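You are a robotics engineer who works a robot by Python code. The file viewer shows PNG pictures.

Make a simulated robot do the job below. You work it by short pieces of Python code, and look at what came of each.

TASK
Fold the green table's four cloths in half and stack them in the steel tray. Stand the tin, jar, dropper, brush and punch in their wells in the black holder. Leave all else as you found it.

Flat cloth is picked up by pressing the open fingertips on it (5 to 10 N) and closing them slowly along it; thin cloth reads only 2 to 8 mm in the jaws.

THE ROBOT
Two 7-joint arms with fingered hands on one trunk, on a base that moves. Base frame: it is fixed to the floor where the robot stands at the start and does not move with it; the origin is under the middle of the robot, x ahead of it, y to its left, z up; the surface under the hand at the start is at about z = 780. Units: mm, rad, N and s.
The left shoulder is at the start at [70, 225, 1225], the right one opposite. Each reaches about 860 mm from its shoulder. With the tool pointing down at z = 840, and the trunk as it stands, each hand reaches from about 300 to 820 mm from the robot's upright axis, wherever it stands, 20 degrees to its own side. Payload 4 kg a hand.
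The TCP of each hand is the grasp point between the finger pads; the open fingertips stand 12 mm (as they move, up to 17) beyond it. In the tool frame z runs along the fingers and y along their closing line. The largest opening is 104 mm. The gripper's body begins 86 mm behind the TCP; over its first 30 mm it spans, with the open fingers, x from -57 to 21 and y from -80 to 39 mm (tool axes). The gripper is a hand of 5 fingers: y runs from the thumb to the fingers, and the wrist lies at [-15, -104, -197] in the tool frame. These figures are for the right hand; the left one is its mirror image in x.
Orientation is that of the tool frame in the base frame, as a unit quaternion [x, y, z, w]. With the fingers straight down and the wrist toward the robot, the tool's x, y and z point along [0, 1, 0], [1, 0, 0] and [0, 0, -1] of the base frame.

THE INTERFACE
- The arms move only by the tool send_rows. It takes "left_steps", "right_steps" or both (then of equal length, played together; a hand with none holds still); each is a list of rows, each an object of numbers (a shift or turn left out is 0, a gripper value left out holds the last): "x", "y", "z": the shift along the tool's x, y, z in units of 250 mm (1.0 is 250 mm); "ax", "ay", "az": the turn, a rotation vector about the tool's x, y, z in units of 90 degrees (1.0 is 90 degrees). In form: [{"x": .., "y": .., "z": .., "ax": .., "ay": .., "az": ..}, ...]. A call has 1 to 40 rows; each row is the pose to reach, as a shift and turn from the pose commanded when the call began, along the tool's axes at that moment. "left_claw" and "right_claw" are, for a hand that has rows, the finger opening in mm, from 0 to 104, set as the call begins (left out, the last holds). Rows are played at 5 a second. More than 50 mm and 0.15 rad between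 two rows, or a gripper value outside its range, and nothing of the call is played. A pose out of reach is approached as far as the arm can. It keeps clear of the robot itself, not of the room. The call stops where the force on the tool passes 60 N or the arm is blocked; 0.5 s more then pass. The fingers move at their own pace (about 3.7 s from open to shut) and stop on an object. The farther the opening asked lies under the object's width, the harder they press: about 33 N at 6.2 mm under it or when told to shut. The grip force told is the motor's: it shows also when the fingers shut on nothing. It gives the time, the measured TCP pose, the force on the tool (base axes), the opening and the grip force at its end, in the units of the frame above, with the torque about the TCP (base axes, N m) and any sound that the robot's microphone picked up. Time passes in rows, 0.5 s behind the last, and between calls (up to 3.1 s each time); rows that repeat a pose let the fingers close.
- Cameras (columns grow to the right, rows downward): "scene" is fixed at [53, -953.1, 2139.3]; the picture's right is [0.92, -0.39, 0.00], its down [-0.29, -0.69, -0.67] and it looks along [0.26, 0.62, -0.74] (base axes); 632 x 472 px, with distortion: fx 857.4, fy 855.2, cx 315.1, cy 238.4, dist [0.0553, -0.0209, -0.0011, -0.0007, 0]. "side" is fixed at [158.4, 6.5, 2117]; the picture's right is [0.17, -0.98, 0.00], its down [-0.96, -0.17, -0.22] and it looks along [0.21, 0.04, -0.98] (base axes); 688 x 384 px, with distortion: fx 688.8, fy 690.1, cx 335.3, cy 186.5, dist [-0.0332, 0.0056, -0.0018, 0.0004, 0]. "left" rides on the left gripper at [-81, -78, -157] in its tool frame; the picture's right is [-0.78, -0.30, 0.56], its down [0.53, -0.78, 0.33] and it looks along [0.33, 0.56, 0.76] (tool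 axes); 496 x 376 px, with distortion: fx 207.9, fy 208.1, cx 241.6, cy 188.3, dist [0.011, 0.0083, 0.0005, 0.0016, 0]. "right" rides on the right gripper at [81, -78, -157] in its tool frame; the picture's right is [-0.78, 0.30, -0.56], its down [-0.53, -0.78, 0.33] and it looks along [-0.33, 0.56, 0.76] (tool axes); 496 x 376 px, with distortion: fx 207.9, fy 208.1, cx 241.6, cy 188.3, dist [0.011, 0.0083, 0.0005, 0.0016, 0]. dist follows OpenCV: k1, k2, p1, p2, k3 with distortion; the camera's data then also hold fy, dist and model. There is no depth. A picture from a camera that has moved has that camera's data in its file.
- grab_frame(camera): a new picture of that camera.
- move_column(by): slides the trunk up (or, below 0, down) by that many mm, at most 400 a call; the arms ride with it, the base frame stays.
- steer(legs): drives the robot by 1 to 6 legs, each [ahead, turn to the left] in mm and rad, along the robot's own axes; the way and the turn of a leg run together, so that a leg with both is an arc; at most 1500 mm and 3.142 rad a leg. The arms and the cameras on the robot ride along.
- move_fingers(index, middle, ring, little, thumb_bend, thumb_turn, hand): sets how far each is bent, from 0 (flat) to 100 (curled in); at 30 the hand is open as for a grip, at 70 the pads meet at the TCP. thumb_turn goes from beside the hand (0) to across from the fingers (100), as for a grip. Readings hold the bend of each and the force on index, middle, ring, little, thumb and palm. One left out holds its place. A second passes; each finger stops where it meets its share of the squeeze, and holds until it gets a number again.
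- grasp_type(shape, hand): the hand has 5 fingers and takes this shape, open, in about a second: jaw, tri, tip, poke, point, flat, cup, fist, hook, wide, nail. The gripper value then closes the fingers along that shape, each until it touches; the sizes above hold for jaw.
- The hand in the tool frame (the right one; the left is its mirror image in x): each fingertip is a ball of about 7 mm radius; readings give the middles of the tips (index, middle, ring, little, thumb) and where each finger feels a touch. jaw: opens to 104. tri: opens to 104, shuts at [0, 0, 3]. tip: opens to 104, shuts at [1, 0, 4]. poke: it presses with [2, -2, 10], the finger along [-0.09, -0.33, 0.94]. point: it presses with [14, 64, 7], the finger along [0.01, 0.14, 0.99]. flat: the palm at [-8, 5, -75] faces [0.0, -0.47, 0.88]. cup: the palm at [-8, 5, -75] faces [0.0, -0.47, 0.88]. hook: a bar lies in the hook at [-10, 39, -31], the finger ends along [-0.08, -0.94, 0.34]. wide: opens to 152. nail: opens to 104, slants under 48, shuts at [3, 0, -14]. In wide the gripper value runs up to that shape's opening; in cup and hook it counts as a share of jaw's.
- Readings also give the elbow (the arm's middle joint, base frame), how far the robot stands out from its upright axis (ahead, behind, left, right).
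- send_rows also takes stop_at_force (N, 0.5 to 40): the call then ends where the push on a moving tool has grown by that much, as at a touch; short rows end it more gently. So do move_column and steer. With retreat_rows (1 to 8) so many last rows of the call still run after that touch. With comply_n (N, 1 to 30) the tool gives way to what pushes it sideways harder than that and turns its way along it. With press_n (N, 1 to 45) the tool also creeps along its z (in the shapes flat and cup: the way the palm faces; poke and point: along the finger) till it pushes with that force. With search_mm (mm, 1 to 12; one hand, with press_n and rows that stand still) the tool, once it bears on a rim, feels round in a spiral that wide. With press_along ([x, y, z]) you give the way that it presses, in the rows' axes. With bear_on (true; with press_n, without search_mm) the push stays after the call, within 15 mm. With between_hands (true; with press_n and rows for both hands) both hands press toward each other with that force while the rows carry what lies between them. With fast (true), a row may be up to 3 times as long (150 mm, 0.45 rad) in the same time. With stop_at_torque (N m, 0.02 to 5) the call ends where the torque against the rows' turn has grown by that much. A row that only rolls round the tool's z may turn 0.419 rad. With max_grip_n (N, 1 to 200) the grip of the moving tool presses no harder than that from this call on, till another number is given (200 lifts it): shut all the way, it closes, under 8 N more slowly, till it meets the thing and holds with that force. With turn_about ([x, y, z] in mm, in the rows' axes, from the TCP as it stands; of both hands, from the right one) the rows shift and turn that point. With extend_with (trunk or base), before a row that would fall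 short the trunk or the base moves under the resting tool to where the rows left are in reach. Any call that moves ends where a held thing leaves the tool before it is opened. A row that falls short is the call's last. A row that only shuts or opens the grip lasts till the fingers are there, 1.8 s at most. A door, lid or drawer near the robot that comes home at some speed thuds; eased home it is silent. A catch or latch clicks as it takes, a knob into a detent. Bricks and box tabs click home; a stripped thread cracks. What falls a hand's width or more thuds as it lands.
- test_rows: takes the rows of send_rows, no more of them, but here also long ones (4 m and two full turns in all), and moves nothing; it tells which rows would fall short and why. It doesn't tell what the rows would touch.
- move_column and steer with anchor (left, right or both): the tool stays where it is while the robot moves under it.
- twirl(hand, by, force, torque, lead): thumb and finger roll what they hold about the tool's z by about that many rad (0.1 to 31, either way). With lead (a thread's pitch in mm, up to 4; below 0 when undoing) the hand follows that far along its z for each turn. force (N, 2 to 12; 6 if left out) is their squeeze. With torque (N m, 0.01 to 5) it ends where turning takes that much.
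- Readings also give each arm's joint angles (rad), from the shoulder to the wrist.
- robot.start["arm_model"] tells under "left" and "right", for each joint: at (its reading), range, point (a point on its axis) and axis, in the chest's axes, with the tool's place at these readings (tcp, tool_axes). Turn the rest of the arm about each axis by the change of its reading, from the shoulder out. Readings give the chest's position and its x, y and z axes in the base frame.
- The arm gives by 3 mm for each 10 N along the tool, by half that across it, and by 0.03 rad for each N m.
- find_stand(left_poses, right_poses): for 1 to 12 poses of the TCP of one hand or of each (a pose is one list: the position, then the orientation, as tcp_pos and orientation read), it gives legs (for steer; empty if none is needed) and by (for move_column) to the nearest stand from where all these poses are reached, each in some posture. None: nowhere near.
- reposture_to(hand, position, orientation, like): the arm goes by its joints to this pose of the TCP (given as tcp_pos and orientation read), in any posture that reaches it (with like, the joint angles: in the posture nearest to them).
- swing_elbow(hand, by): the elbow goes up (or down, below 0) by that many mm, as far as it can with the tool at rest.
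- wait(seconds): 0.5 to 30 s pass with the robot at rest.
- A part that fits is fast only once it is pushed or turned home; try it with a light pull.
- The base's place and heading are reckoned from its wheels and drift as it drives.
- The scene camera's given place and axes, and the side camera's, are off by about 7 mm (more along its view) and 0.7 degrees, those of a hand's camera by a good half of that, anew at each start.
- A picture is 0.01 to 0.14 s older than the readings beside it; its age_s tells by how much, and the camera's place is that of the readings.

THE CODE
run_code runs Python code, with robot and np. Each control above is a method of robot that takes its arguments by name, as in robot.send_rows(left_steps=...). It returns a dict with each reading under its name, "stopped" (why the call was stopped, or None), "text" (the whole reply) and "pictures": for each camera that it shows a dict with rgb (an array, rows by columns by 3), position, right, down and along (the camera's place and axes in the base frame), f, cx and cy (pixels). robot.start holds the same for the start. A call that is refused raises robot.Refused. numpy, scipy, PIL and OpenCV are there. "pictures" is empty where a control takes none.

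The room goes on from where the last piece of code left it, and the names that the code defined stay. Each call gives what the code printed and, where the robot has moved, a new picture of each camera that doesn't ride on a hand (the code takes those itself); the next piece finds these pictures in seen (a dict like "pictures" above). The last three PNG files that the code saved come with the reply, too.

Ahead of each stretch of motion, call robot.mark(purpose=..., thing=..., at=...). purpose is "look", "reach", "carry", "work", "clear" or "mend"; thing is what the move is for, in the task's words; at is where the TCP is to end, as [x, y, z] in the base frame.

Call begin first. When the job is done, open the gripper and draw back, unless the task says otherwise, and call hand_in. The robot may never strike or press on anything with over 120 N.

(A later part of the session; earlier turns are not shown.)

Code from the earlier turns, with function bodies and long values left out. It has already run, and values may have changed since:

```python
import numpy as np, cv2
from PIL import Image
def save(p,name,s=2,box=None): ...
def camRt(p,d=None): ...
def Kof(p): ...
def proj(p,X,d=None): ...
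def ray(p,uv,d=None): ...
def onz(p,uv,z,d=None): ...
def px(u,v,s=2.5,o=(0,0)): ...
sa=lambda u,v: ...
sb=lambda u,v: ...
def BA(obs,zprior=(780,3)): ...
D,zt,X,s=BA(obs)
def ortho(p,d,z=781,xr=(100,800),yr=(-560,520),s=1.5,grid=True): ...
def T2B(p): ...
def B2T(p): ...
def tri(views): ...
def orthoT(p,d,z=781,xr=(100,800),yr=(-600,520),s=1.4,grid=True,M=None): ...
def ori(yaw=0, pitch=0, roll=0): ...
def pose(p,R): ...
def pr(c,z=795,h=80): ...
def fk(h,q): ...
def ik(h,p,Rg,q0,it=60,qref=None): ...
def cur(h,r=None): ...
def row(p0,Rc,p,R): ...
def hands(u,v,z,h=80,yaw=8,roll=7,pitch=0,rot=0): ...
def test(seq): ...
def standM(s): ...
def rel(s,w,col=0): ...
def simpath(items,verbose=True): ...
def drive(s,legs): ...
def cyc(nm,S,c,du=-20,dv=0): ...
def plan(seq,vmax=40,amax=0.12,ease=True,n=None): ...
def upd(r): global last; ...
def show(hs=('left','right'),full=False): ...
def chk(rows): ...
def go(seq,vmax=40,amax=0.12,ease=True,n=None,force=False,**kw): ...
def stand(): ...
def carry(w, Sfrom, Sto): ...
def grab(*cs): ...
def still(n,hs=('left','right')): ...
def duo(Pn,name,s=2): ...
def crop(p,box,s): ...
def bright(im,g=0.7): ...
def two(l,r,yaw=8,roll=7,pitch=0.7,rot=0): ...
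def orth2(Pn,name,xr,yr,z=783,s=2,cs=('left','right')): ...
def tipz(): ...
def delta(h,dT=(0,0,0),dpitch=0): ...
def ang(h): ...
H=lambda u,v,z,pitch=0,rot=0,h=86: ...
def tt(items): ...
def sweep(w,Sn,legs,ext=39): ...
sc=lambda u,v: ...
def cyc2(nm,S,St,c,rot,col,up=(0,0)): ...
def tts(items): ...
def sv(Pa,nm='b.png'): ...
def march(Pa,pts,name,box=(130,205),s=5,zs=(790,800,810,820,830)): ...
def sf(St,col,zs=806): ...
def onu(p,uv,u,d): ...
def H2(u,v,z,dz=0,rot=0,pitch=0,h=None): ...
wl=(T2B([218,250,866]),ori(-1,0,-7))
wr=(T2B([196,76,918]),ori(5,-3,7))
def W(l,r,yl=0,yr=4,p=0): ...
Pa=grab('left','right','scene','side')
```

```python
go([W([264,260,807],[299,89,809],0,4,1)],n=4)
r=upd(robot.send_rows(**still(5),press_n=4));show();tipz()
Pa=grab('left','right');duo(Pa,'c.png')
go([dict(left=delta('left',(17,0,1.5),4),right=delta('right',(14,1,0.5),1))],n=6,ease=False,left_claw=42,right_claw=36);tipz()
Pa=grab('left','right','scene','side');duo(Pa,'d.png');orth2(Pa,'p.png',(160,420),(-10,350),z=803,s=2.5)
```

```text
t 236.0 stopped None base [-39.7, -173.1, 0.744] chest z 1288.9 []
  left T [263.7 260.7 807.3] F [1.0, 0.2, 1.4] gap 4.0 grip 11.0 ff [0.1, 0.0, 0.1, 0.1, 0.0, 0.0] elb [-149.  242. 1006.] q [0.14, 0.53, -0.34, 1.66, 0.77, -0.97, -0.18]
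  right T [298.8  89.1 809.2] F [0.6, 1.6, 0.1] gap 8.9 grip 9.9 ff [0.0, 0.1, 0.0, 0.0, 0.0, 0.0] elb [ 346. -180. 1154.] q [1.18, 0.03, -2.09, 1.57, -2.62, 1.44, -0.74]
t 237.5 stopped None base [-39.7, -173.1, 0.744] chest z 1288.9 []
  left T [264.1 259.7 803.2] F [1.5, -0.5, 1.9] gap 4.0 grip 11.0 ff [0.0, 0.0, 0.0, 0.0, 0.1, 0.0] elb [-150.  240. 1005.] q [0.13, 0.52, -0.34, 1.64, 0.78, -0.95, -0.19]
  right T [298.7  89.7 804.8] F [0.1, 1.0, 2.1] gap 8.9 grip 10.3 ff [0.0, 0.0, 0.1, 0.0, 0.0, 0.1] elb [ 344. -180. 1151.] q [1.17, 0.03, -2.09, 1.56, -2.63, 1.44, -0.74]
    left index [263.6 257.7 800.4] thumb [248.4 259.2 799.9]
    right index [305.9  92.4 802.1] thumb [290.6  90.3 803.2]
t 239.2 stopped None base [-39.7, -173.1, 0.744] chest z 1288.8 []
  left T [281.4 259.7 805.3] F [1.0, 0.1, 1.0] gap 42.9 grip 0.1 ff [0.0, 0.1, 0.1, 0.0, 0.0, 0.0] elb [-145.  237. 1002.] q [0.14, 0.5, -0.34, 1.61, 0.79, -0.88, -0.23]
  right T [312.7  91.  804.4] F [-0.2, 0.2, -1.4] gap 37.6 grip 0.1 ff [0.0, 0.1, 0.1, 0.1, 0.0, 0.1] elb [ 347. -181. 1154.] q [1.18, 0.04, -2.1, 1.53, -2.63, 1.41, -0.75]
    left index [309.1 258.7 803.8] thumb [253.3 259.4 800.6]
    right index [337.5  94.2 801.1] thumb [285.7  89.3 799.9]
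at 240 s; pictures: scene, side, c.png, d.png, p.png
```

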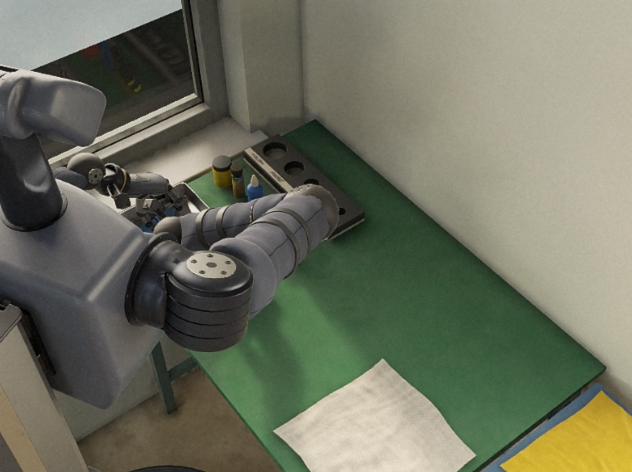

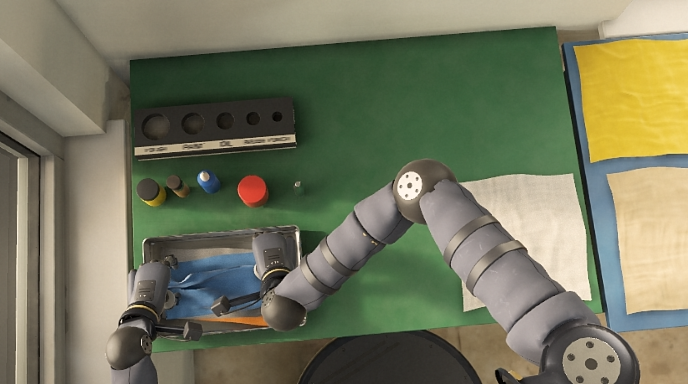

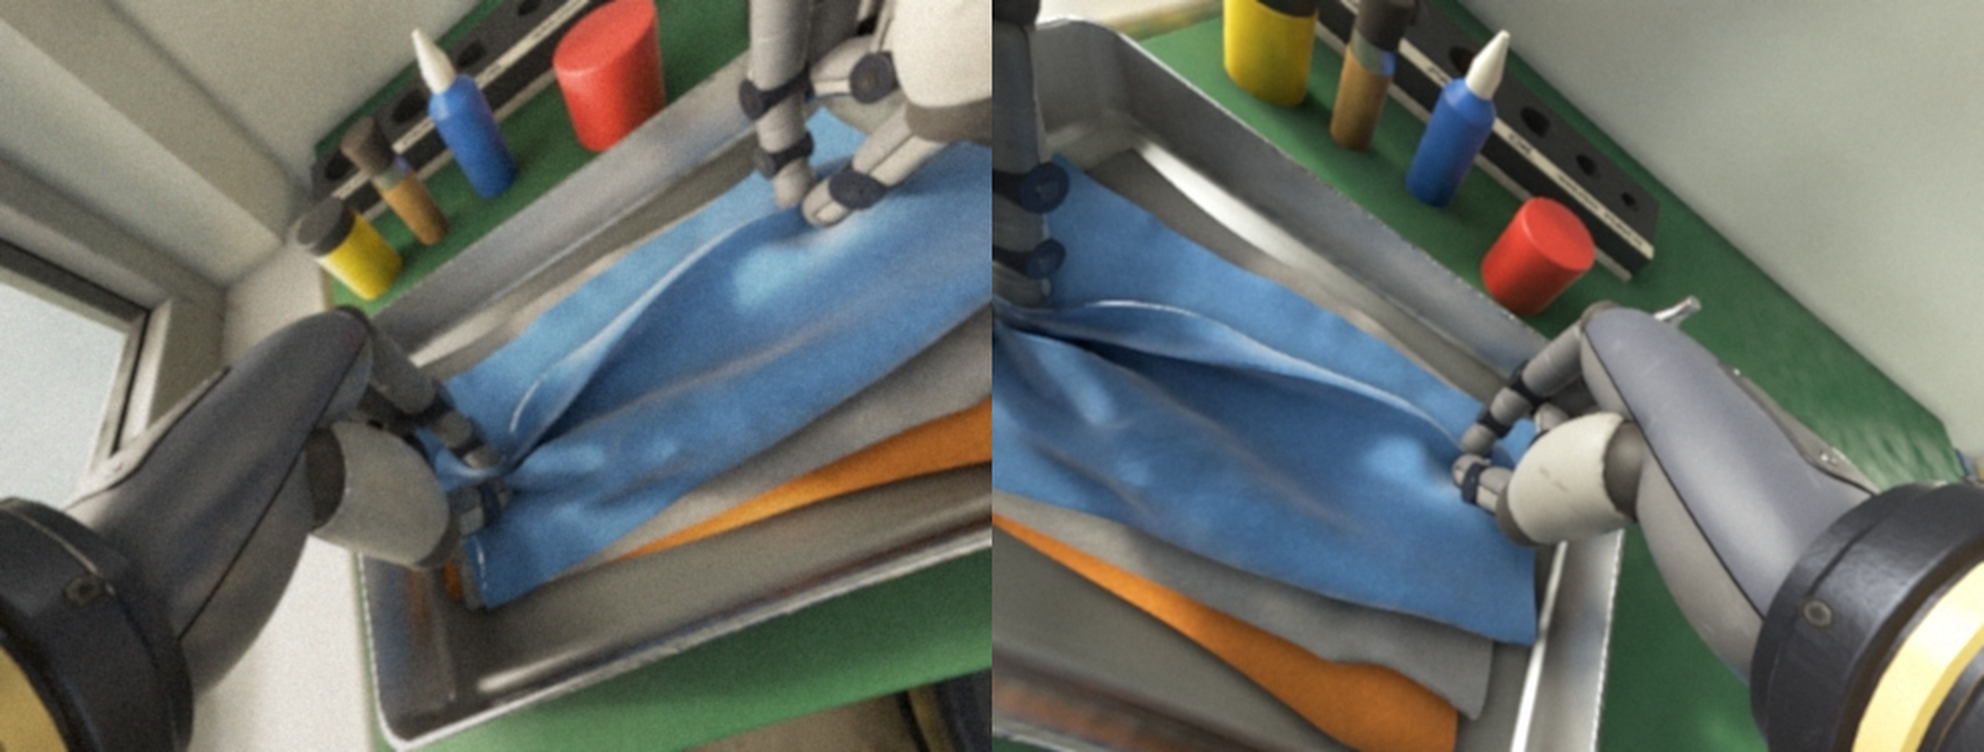

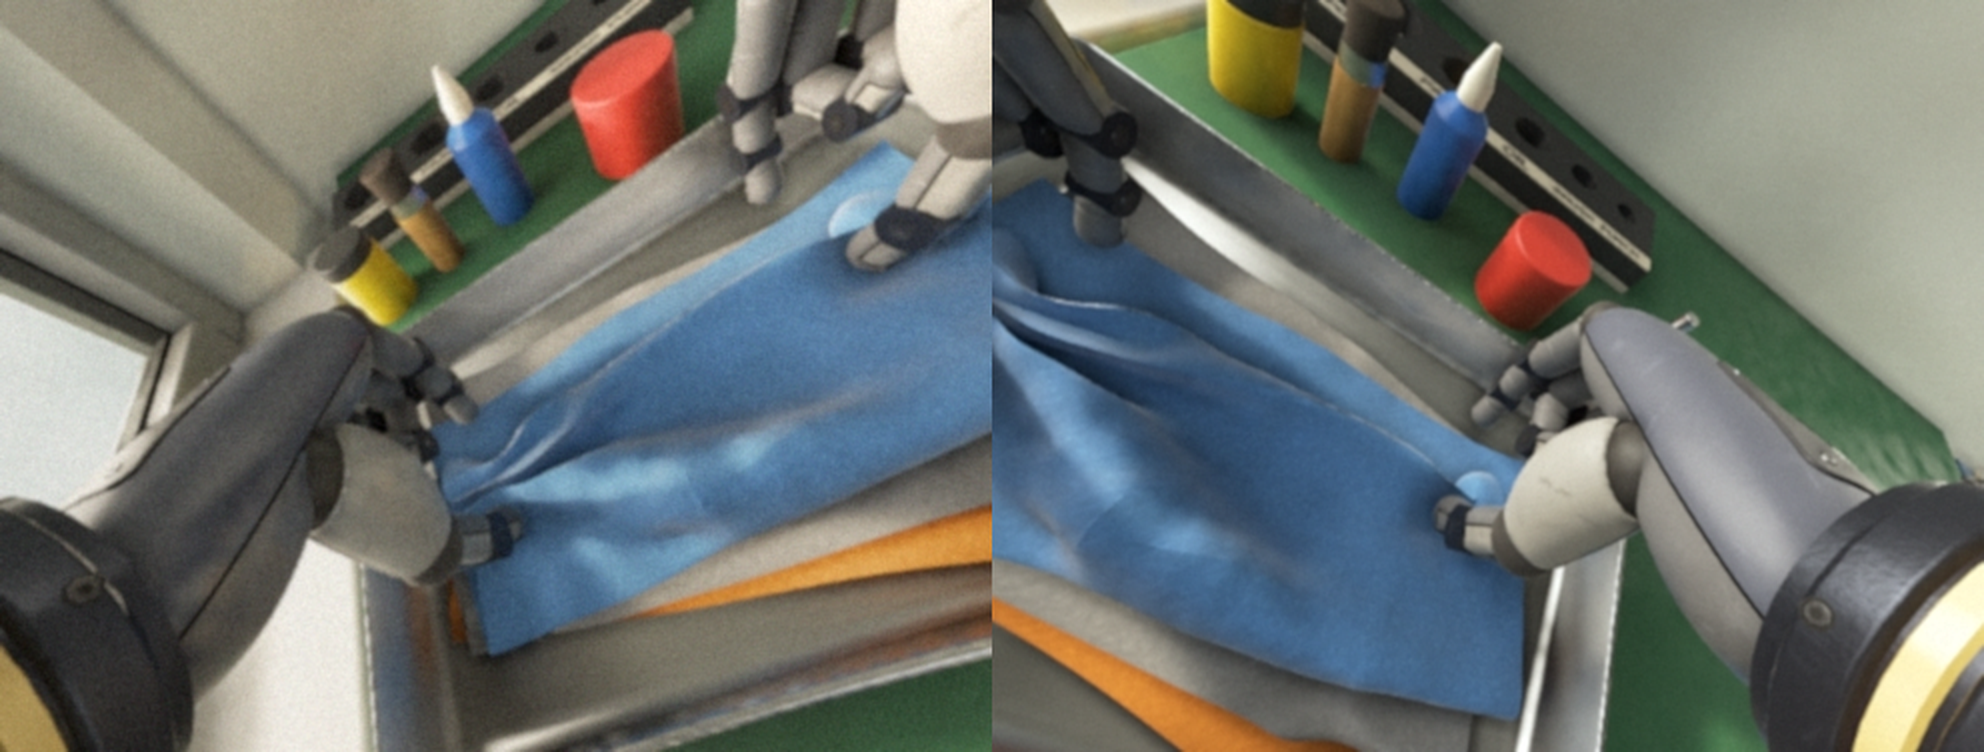

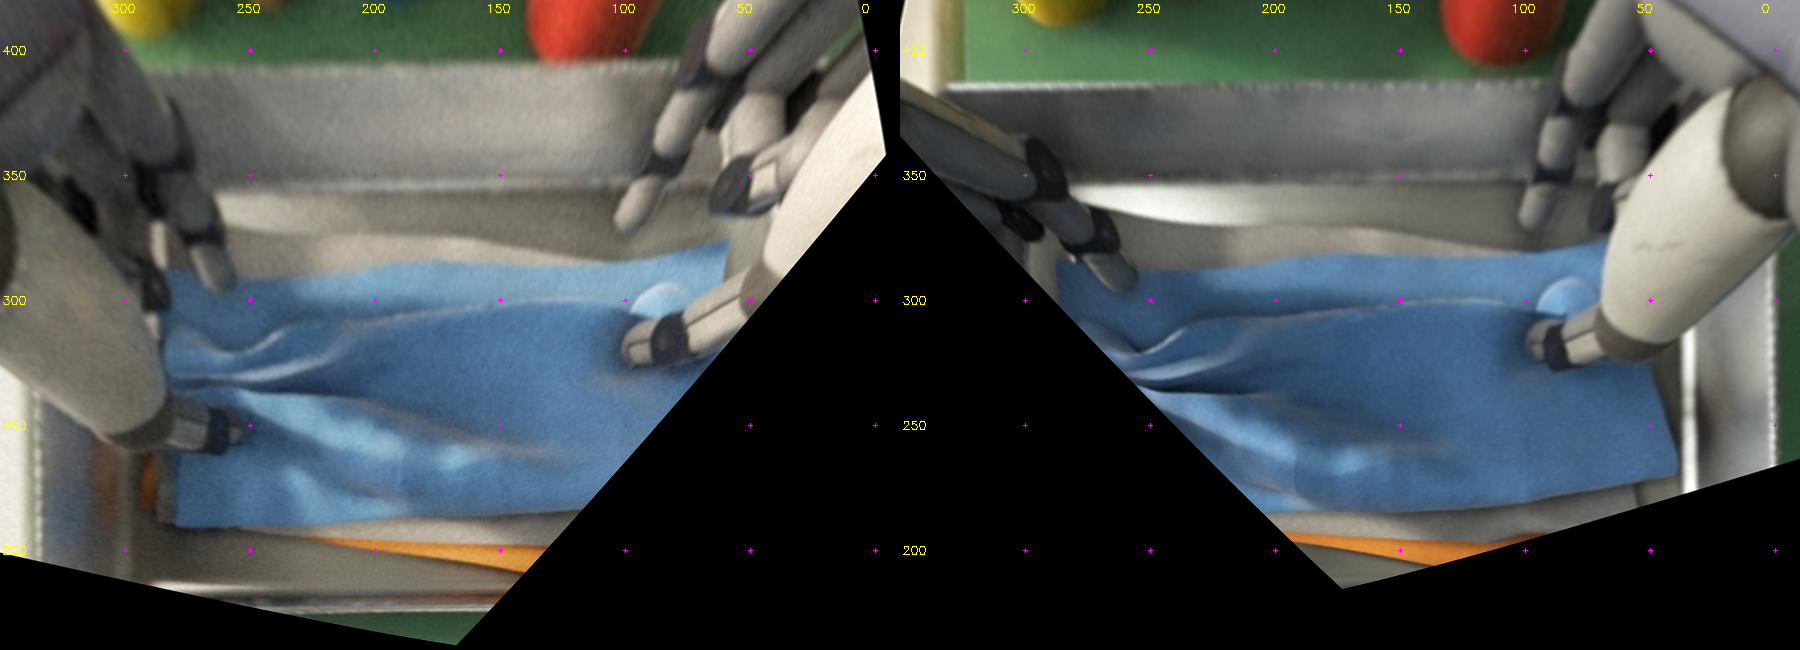

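```python
Pa=grab('left','right','scene','side')
orth2(Pa,'p.png',(195,365),(20,310),z=803,s=3.2)
Image.fromarray(np.hstack([crop(Pa['left'],(200,40,496,330),3),crop(Pa['right'],(0,70,296,360),3)])).save('d.png');sv(Pa)
```

```text
at 241 s; pictures: p.png, d.png, b.png
```

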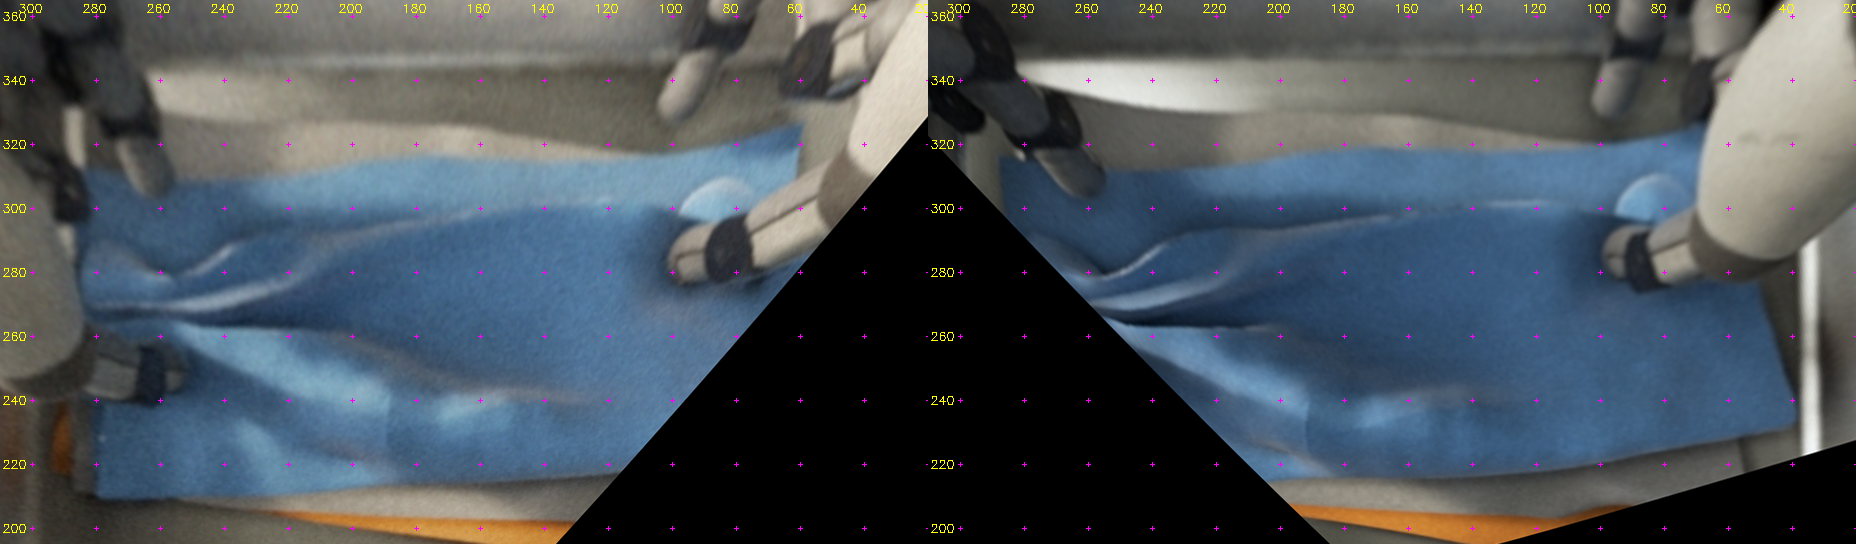

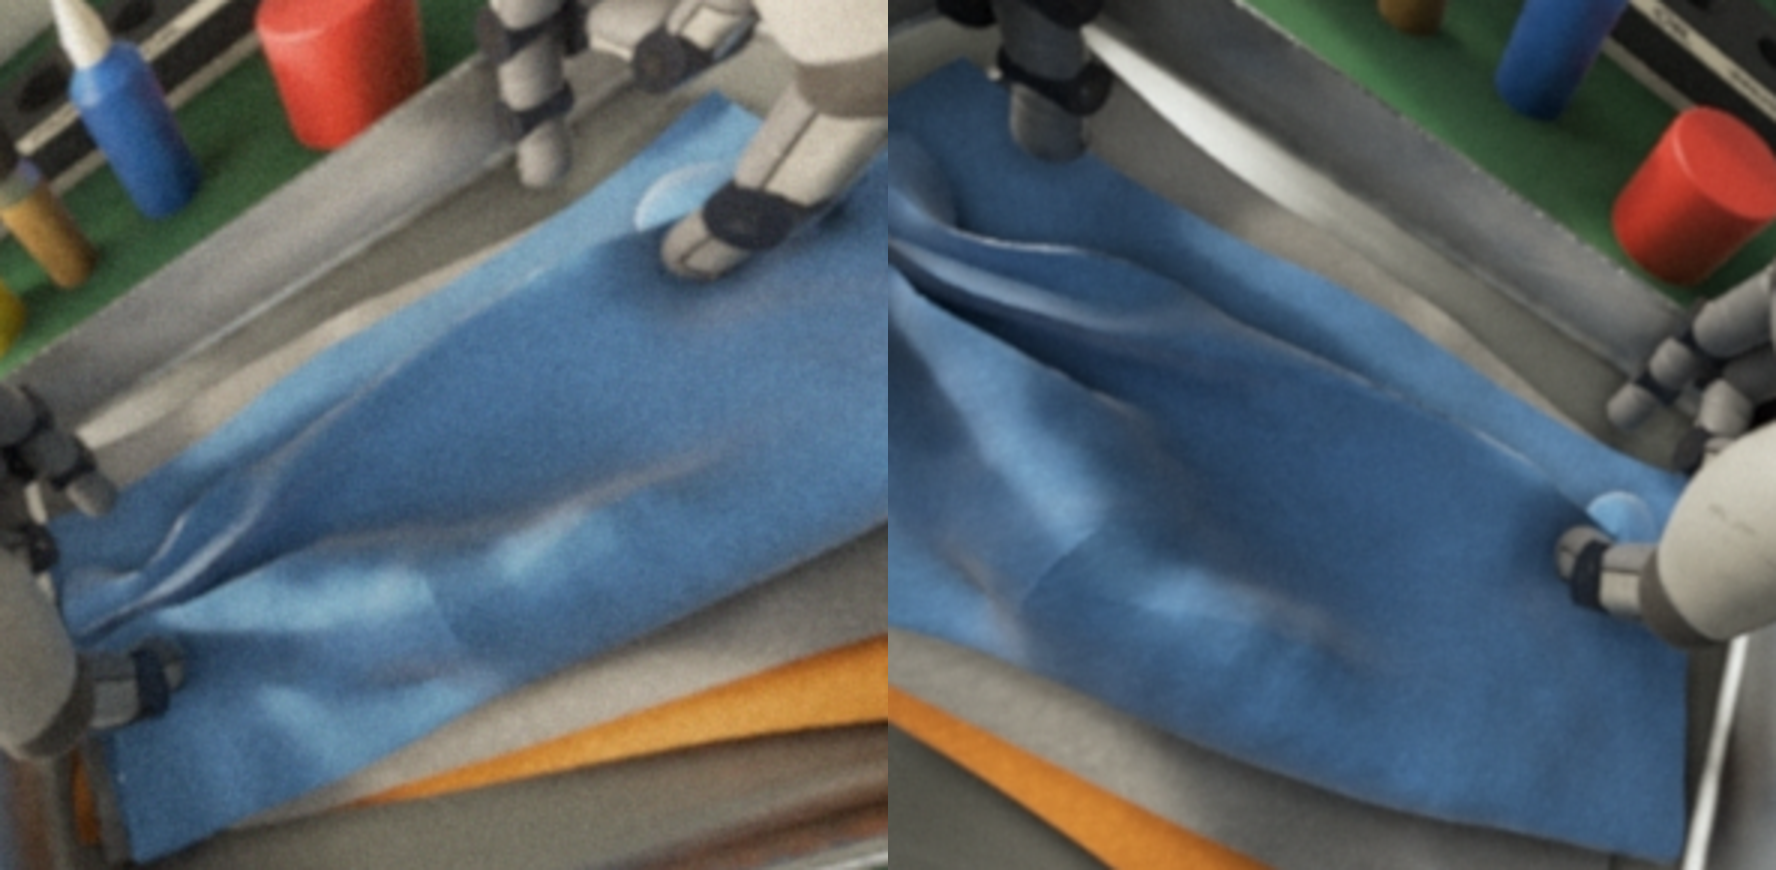

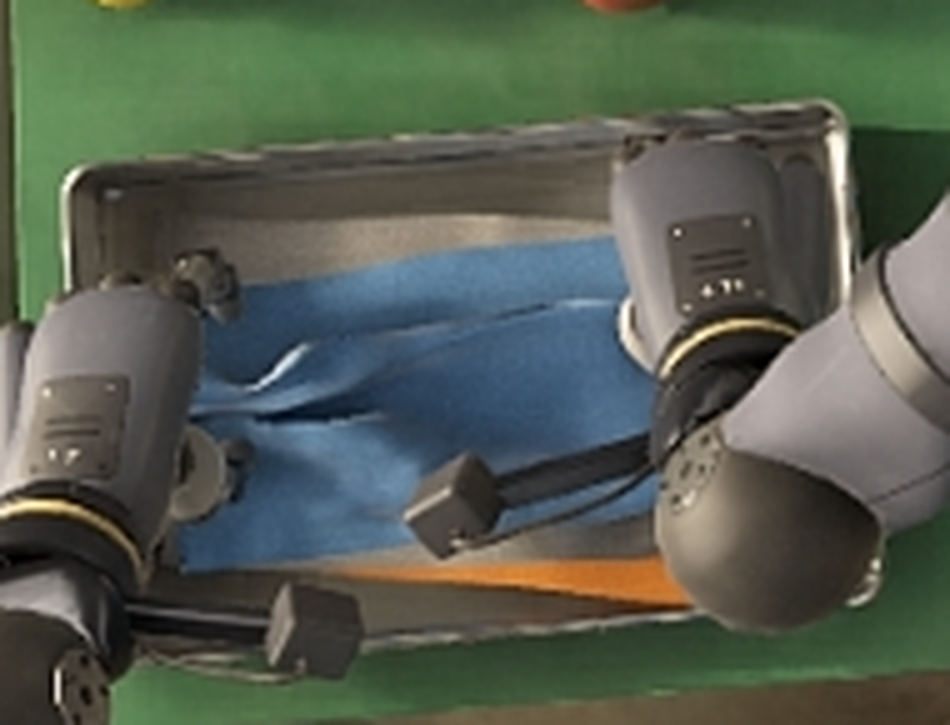

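```python
def sweepz(Pa,pts,zs=np.arange(786,830,1.0),win=9,s=2):
    out=[]
    g={c:cv2.GaussianBlur(cv2.cvtColor(Pa[c]['rgb'],cv2.COLOR_RGB2GRAY).astype(np.float32),(0,0),0.8) for c in ['left','right']}
    for (u,v) in pts:
        best=[]
        t0=B2T(camRt(Pa['left'],D['left'])[1])
        for z in zs:
            c=t0+(np.array([u,v,803.])-t0)*(z-t0[2])/(803-t0[2])
            a=np.arange(-win,win+.1,1/s);UU,VV=np.meshgrid(c[0]+a,c[1]+a*1.5);X_=T2B(np.c_[UU.ravel(),VV.ravel(),np.full(UU.size,z)])
            im=[]
            for k in g:
                uv=proj(Pa[k],X_,D[k]).astype(np.float32);im.append(cv2.remap(g[k],uv[:,0].reshape(UU.shape),uv[:,1].reshape(UU.shape),cv2.INTER_LINEAR).ravel())
            best.append((np.corrcoef(im[0],im[1])[0,1],z,c[0],c[1]))
        b=max(best);out.append(np.round(b,2).tolist())
    return out
for p,o in zip([(285,240),(278,255),(275,230),(292,215),(305,84),(250,215),(215,200),(312,230),(298,160)],sweepz(Pa,[(285,240),(278,255),(275,230),(292,215),(305,84),(250,215),(215,200),(312,230),(298,160)])): print(p,o)
march(Pa,[(300,347),(255,388),(350,338),(300,400),(260,412),(350,418),(450,320),(570,302),(250,287),(450,252),(300,562)],'m.png',zs=(790,797,804,811,818)) if False else None
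def march2(Pa,pts,name,off=(-5,3,0),box=(130,205),s=5,zs=(790,797,804,811,818)):
    ims={c:np.ascontiguousarray(np.array(Image.fromarray(Pa[c]['rgb']).resize((496*3,376*3),Image.LANCZOS))) for c in ['left','right']}
    cols=[(255,0,0),(255,255,0),(0,255,0),(0,255,255),(255,0,255)]
    for (x,y) in pts:
        uv=(box[0]+(x+0.5)/s-0.5,box[1]+(y+0.5)/s-0.5)
        for z,cl in zip(zs,cols):
            X_=onz(Pa['side'],uv,z,D['side'])+T2B(off)
            for c in ims:
                q=proj(Pa[c],np.array([X_]),D[c])[0]*3+1
                cv2.circle(ims[c],(int(q[0]),int(q[1])),2,cl,-1)
        print((x,y),B2T(X_).round())
    Image.fromarray(np.hstack([ims['left'][120:990,600:],ims['right'][210:1080,:888]])).save(name)
march2(Pa,[(300,347),(255,388),(350,338),(300,400),(350,418),(450,320),(570,302),(290,283),(450,252),(450,215),(300,562)],'m.png')
```

```text
(285, 240) [0.91, 804.0, 284.4, 239.72]
(278, 255) [0.69, 798.0, 280.78, 256.87]
(275, 230) [0.99, 803.0, 275.0, 230.0]
(292, 215) [0.79, 788.0, 301.68, 216.82]
(305, 84) [0.68, 800.0, 307.18, 81.89]
(250, 215) [0.97, 800.0, 251.14, 215.36]
(215, 200) [0.27, 786.0, 217.73, 200.46]
(312, 230) [0.97, 789.0, 322.79, 233.02]
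(298, 160) [0.91, 786.0, 309.61, 156.18]
(300, 347) [289. 232. 818.]
(255, 388) [275. 250. 818.]
(350, 338) [291. 213. 818.]
(300, 400) [269. 233. 818.]
(350, 418) [261. 215. 818.]
(450, 320) [295. 175. 818.]
(570, 302) [298. 130. 818.]
(290, 283) [314. 235. 818.]
(450, 252) [320. 174. 818.]
(450, 215) [334. 173. 818.]
(300, 562) [209. 236. 818.]
at 241 s; pictures: m.png
```

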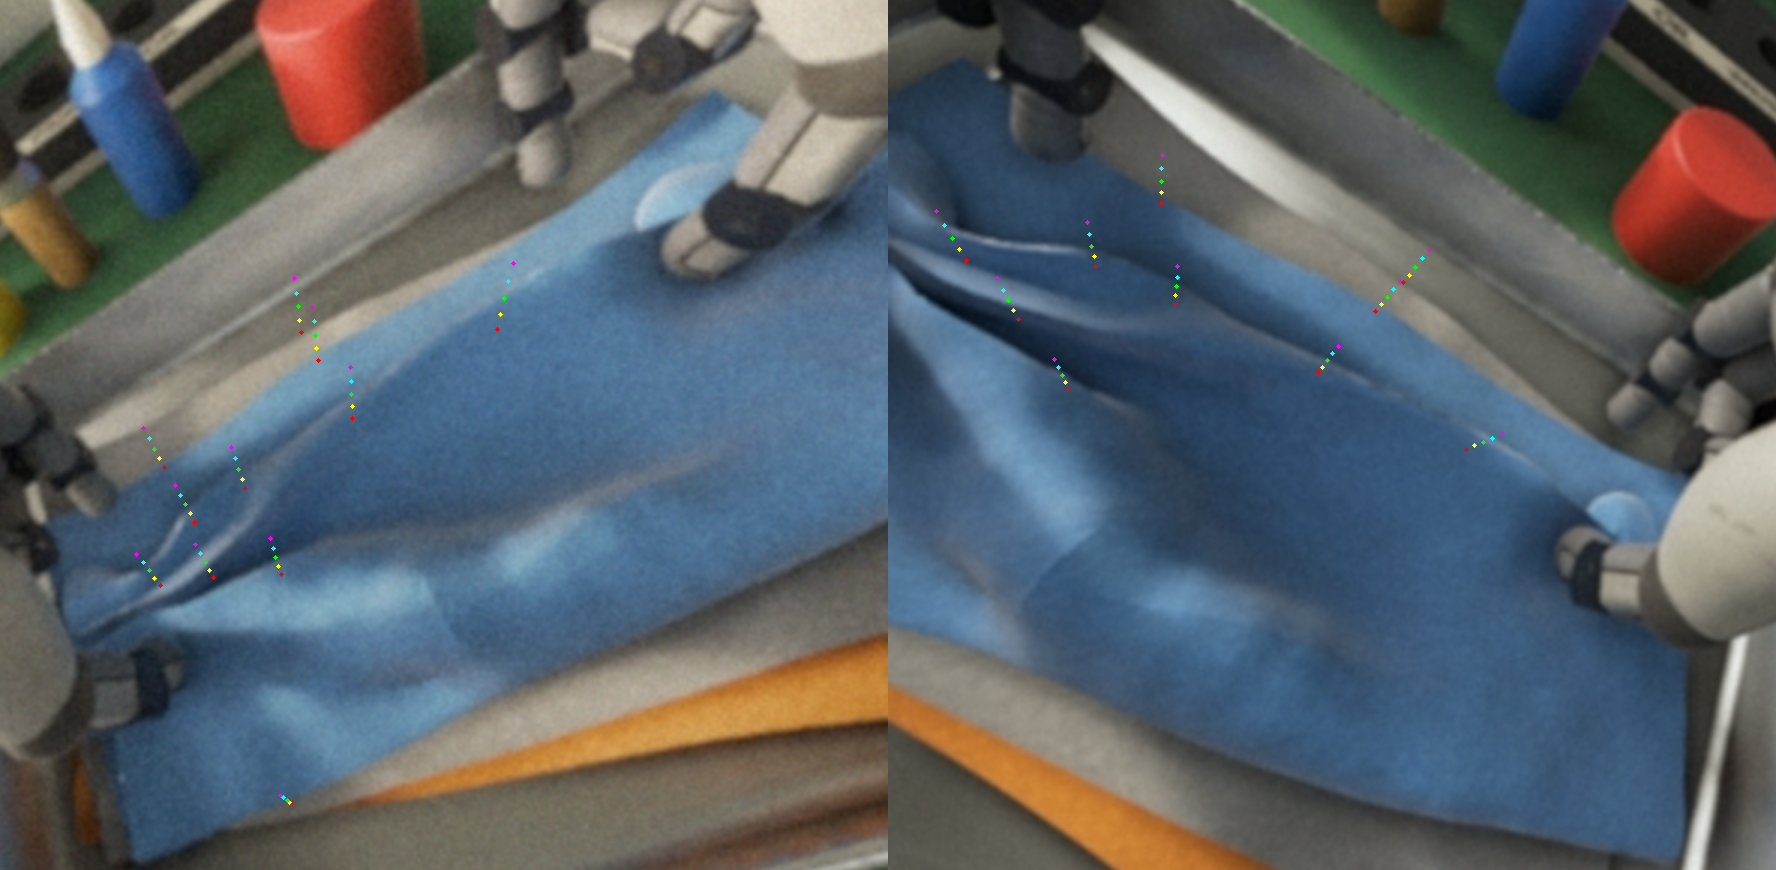

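```python
robot.mark(purpose='mend',thing='blue cloth',at=[float(x) for x in T2B([295,160,803])])
def W2(l,r,pl=0,pr=0,yl=0,yr=4): return dict(left=(T2B(l),ori(yl,pl,-7)),right=(T2B(r),ori(yr,pr,7)))
go([W2([282,259,826],[312,90,822],2,0)],n=3,ease=False)
go([W2([288,243,824],[305,82,820],-5,-2,-2,5),W2([289,241,805],[305,81,804],-6,-3,-2,5)],n=7,left_claw=22,right_claw=22);tipz()
Pa=grab('left','right','side')
orth2(Pa,'p.png',(195,365),(20,310),z=800,s=3.2)
Image.fromarray(np.hstack([crop(Pa['left'],(200,40,496,330),3),crop(Pa['right'],(0,70,296,360),3)])).save('d.png')
```

```text
t 241.8 stopped None base [-39.7, -173.1, 0.744] chest z 1288.8 []
  left T [281.5 259.3 825.8] F [1.4, 0.0, 0.5] gap 42.9 grip 0.0 ff [0.0, 0.0, 0.0, 0.0, 0.1, 0.0] elb [-136.  244. 1006.] q [0.18, 0.52, -0.34, 1.66, 0.76, -0.99, -0.16]
  right T [311.7  89.3 822.4] F [-0.5, 0.3, 1.9] gap 35.6 grip 0.0 ff [0.0, 0.1, 0.0, 0.1, 0.1, 0.1] elb [ 355. -187. 1165.] q [1.22, 0.06, -2.07, 1.59, -2.59, 1.42, -0.77]
t 243.6 stopped None base [-39.7, -173.1, 0.744] chest z 1288.9 []
  left T [289.4 240.5 805.6] F [1.2, 1.2, 2.1] gap 19.5 grip 0.0 ff [0.0, 0.1, 0.1, 0.0, 0.0, 0.0] elb [-100.  241. 1006.] q [0.28, 0.46, -0.43, 1.56, 0.72, -1.12, -0.13]
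  right T [305.3  81.1 804. ] F [1.1, 0.1, 0.1] gap 20.8 grip 0.0 ff [0.1, 0.0, 0.0, 0.1, 0.1, 0.1] elb [ 356. -195. 1157.] q [1.19, 0.08, -2.08, 1.58, -2.58, 1.36, -0.79]
    left index [305.8 238.7 799.6] thumb [270.5 241.5 803.9]
    right index [322.8  83.1 799.8] thumb [287.   80.7 801.8]
at 244 s; pictures: scene, side, p.png, d.png
```

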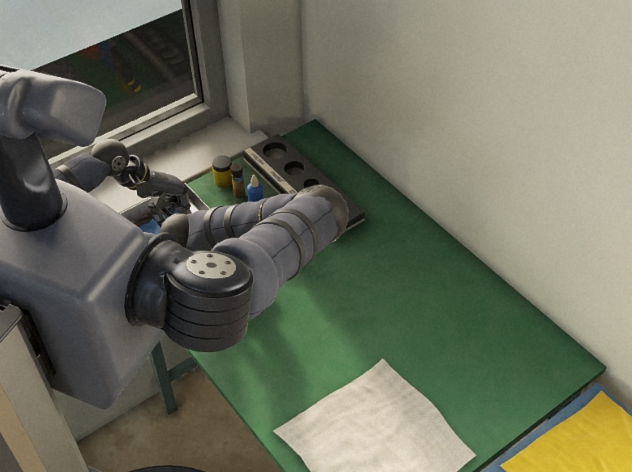

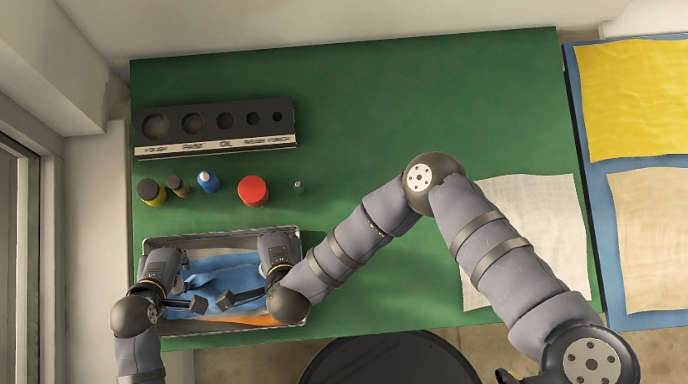

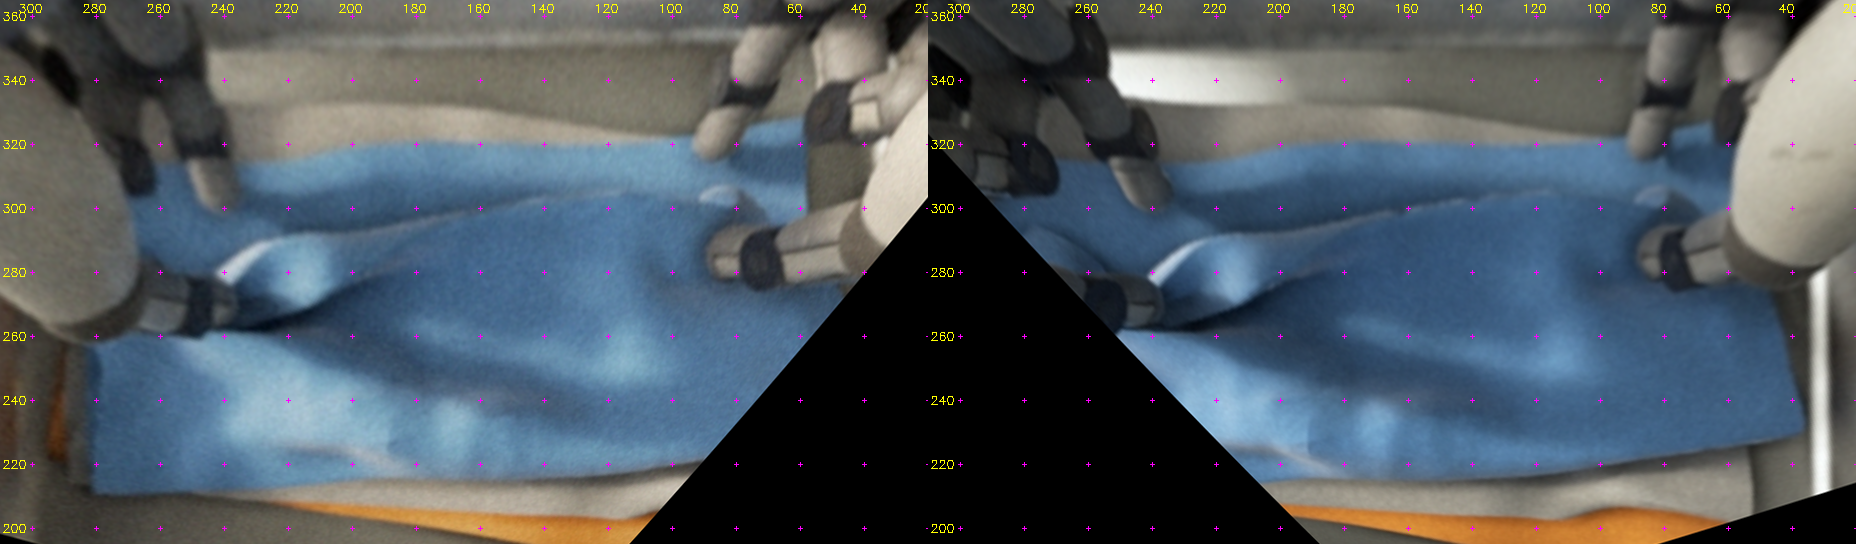

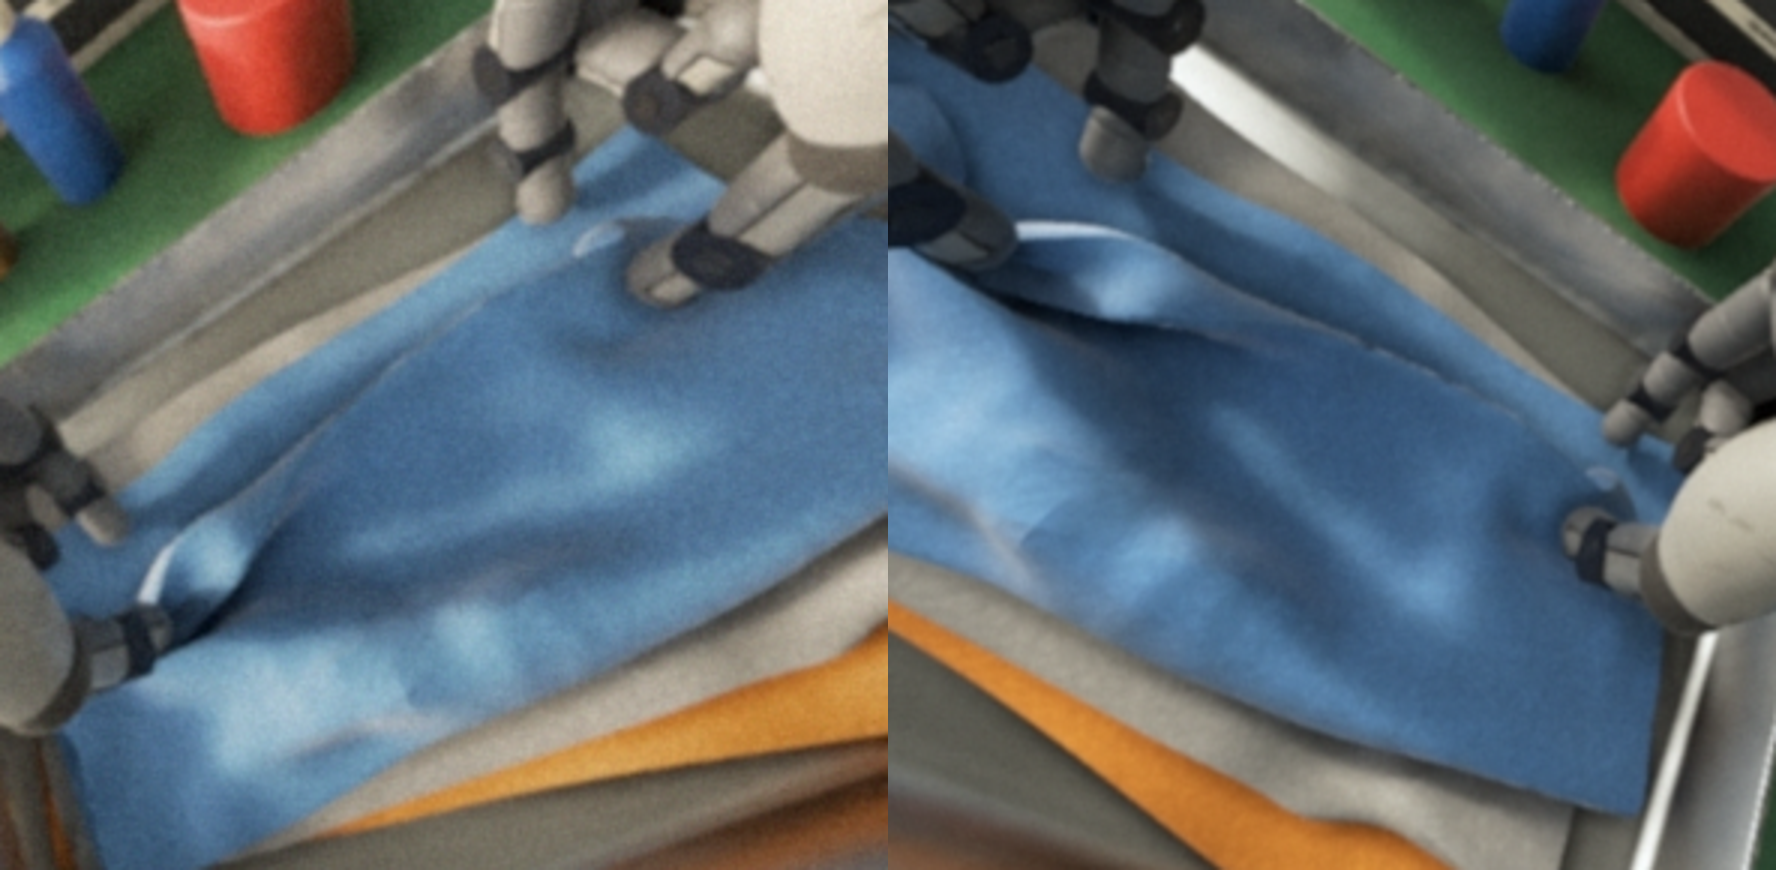

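```python
go([dict(left=delta('left',(-8,-3,-1.5),-2),right=delta('right',(-6,0,-2),-4))],n=5,ease=False,left_claw=0,right_claw=0,max_grip_n=7)
r=upd(robot.send_rows(**still(2)));show();tipz()
Pa=grab('left','right','side')
Image.fromarray(np.hstack([crop(Pa['left'],(200,40,496,330),3),crop(Pa['right'],(0,70,296,360),3)])).save('d.png')
```

```text
t 245.1 stopped None base [-39.7, -173.1, 0.744] chest z 1288.9 []
  left T [280.9 237.8 803.7] F [1.1, 0.9, -0.3] gap 0.0 grip 7.3 ff [0.1, 0.0, 0.0, 0.1, 0.0, 0.0] elb [-102.  243. 1006.] q [0.28, 0.46, -0.44, 1.57, 0.71, -1.15, -0.11]
  right T [299.   81.3 802.3] F [-0.2, -1.4, 1.3] gap 0.0 grip 6.9 ff [0.1, 0.1, 0.0, 0.0, 0.0, 0.1] elb [ 359. -201. 1157.] q [1.19, 0.11, -2.05, 1.58, -2.54, 1.31, -0.81]
t 246.0 stopped None base [-39.7, -173.1, 0.744] chest z 1288.9 []
  left T [281.  237.9 803.7] F [1.2, 0.7, -0.3] gap 0.0 grip 7.0 ff [0.0, 0.0, 0.0, 0.1, 0.0, 0.0] elb [-102.  243. 1006.] q [0.28, 0.46, -0.44, 1.57, 0.71, -1.15, -0.11]
  right T [299.1  81.1 802.1] F [-0.3, -1.3, 1.3] gap 0.0 grip 7.0 ff [0.0, 0.1, 0.0, 0.1, 0.1, 0.1] elb [ 359. -201. 1157.] q [1.19, 0.11, -2.05, 1.58, -2.54, 1.31, -0.81]
    left index [283.5 234.9 800.2] thumb [274.  239.6 801.2]
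    right index [303.8  84.  797.5] thumb [289.   81.  799.8]
at 246 s; pictures: scene, side, d.png
```

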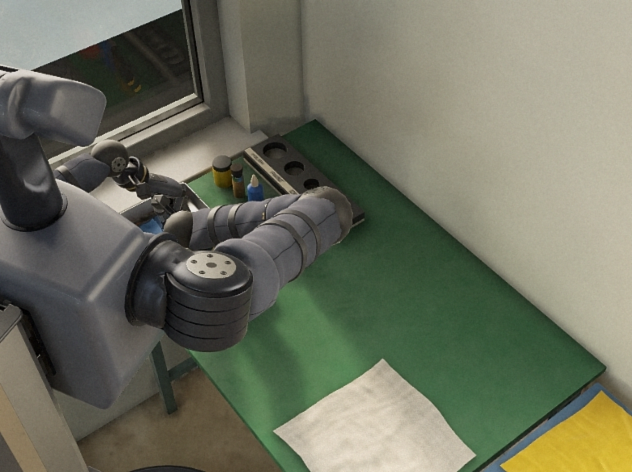

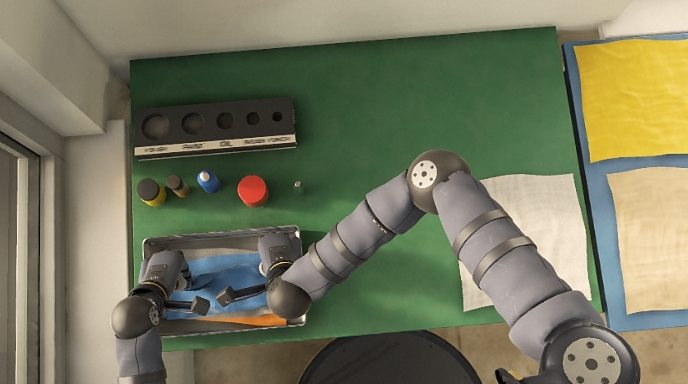

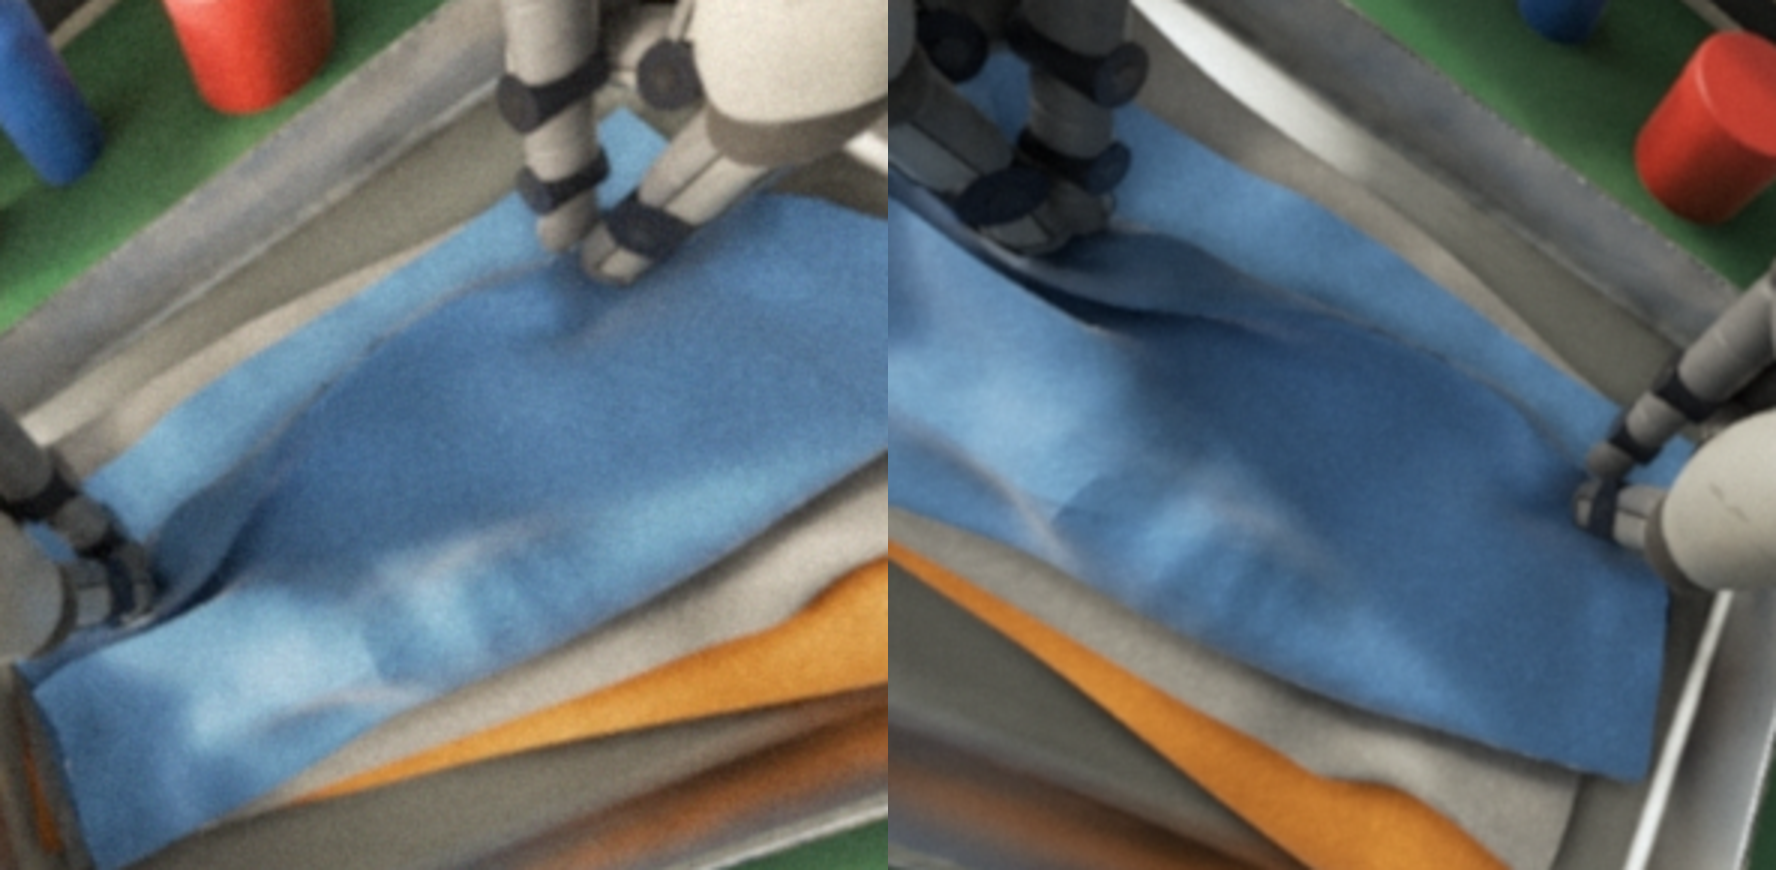

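```python
go([dict(left=delta('left',(8,0,-2.5),5),right=delta('right',(0,0,8),3)),dict(left=delta('left',(30,0,-3.5),8),right=delta('right',(3,0,26),8))],n=8)
tipz()
Pa=grab('left','right','side')
orth2(Pa,'p.png',(195,365),(20,310),z=798,s=3.2)
Image.fromarray(np.hstack([crop(Pa['left'],(200,40,496,330),3),crop(Pa['right'],(0,70,296,360),3)])).save('d.png')
```

```text
t 248.0 stopped None base [-39.7, -173.1, 0.744] chest z 1288.8 []
  left T [311.1 237.4 800.7] F [-1.4, -0.5, 2.5] gap 0.0 grip 6.7 ff [0.0, 0.0, 0.0, 0.1, 0.1, 0.1] elb [ -97.  234. 1002.] q [0.28, 0.43, -0.43, 1.52, 0.73, -1.0, -0.18]
  right T [302.1  81.4 827.6] F [-0.1, -0.2, -0.5] gap 0.0 grip 7.0 ff [0.0, 0.0, 0.1, 0.0, 0.0, 0.0] elb [ 357. -187. 1168.] q [1.23, 0.07, -2.08, 1.64, -2.59, 1.46, -0.75]
    left index [314.1 234.3 797.5] thumb [304.4 239.1 797.3]
    right index [307.3  84.3 823.6] thumb [292.4  81.2 823.9]
at 248 s; pictures: scene, side, p.png, d.png
```

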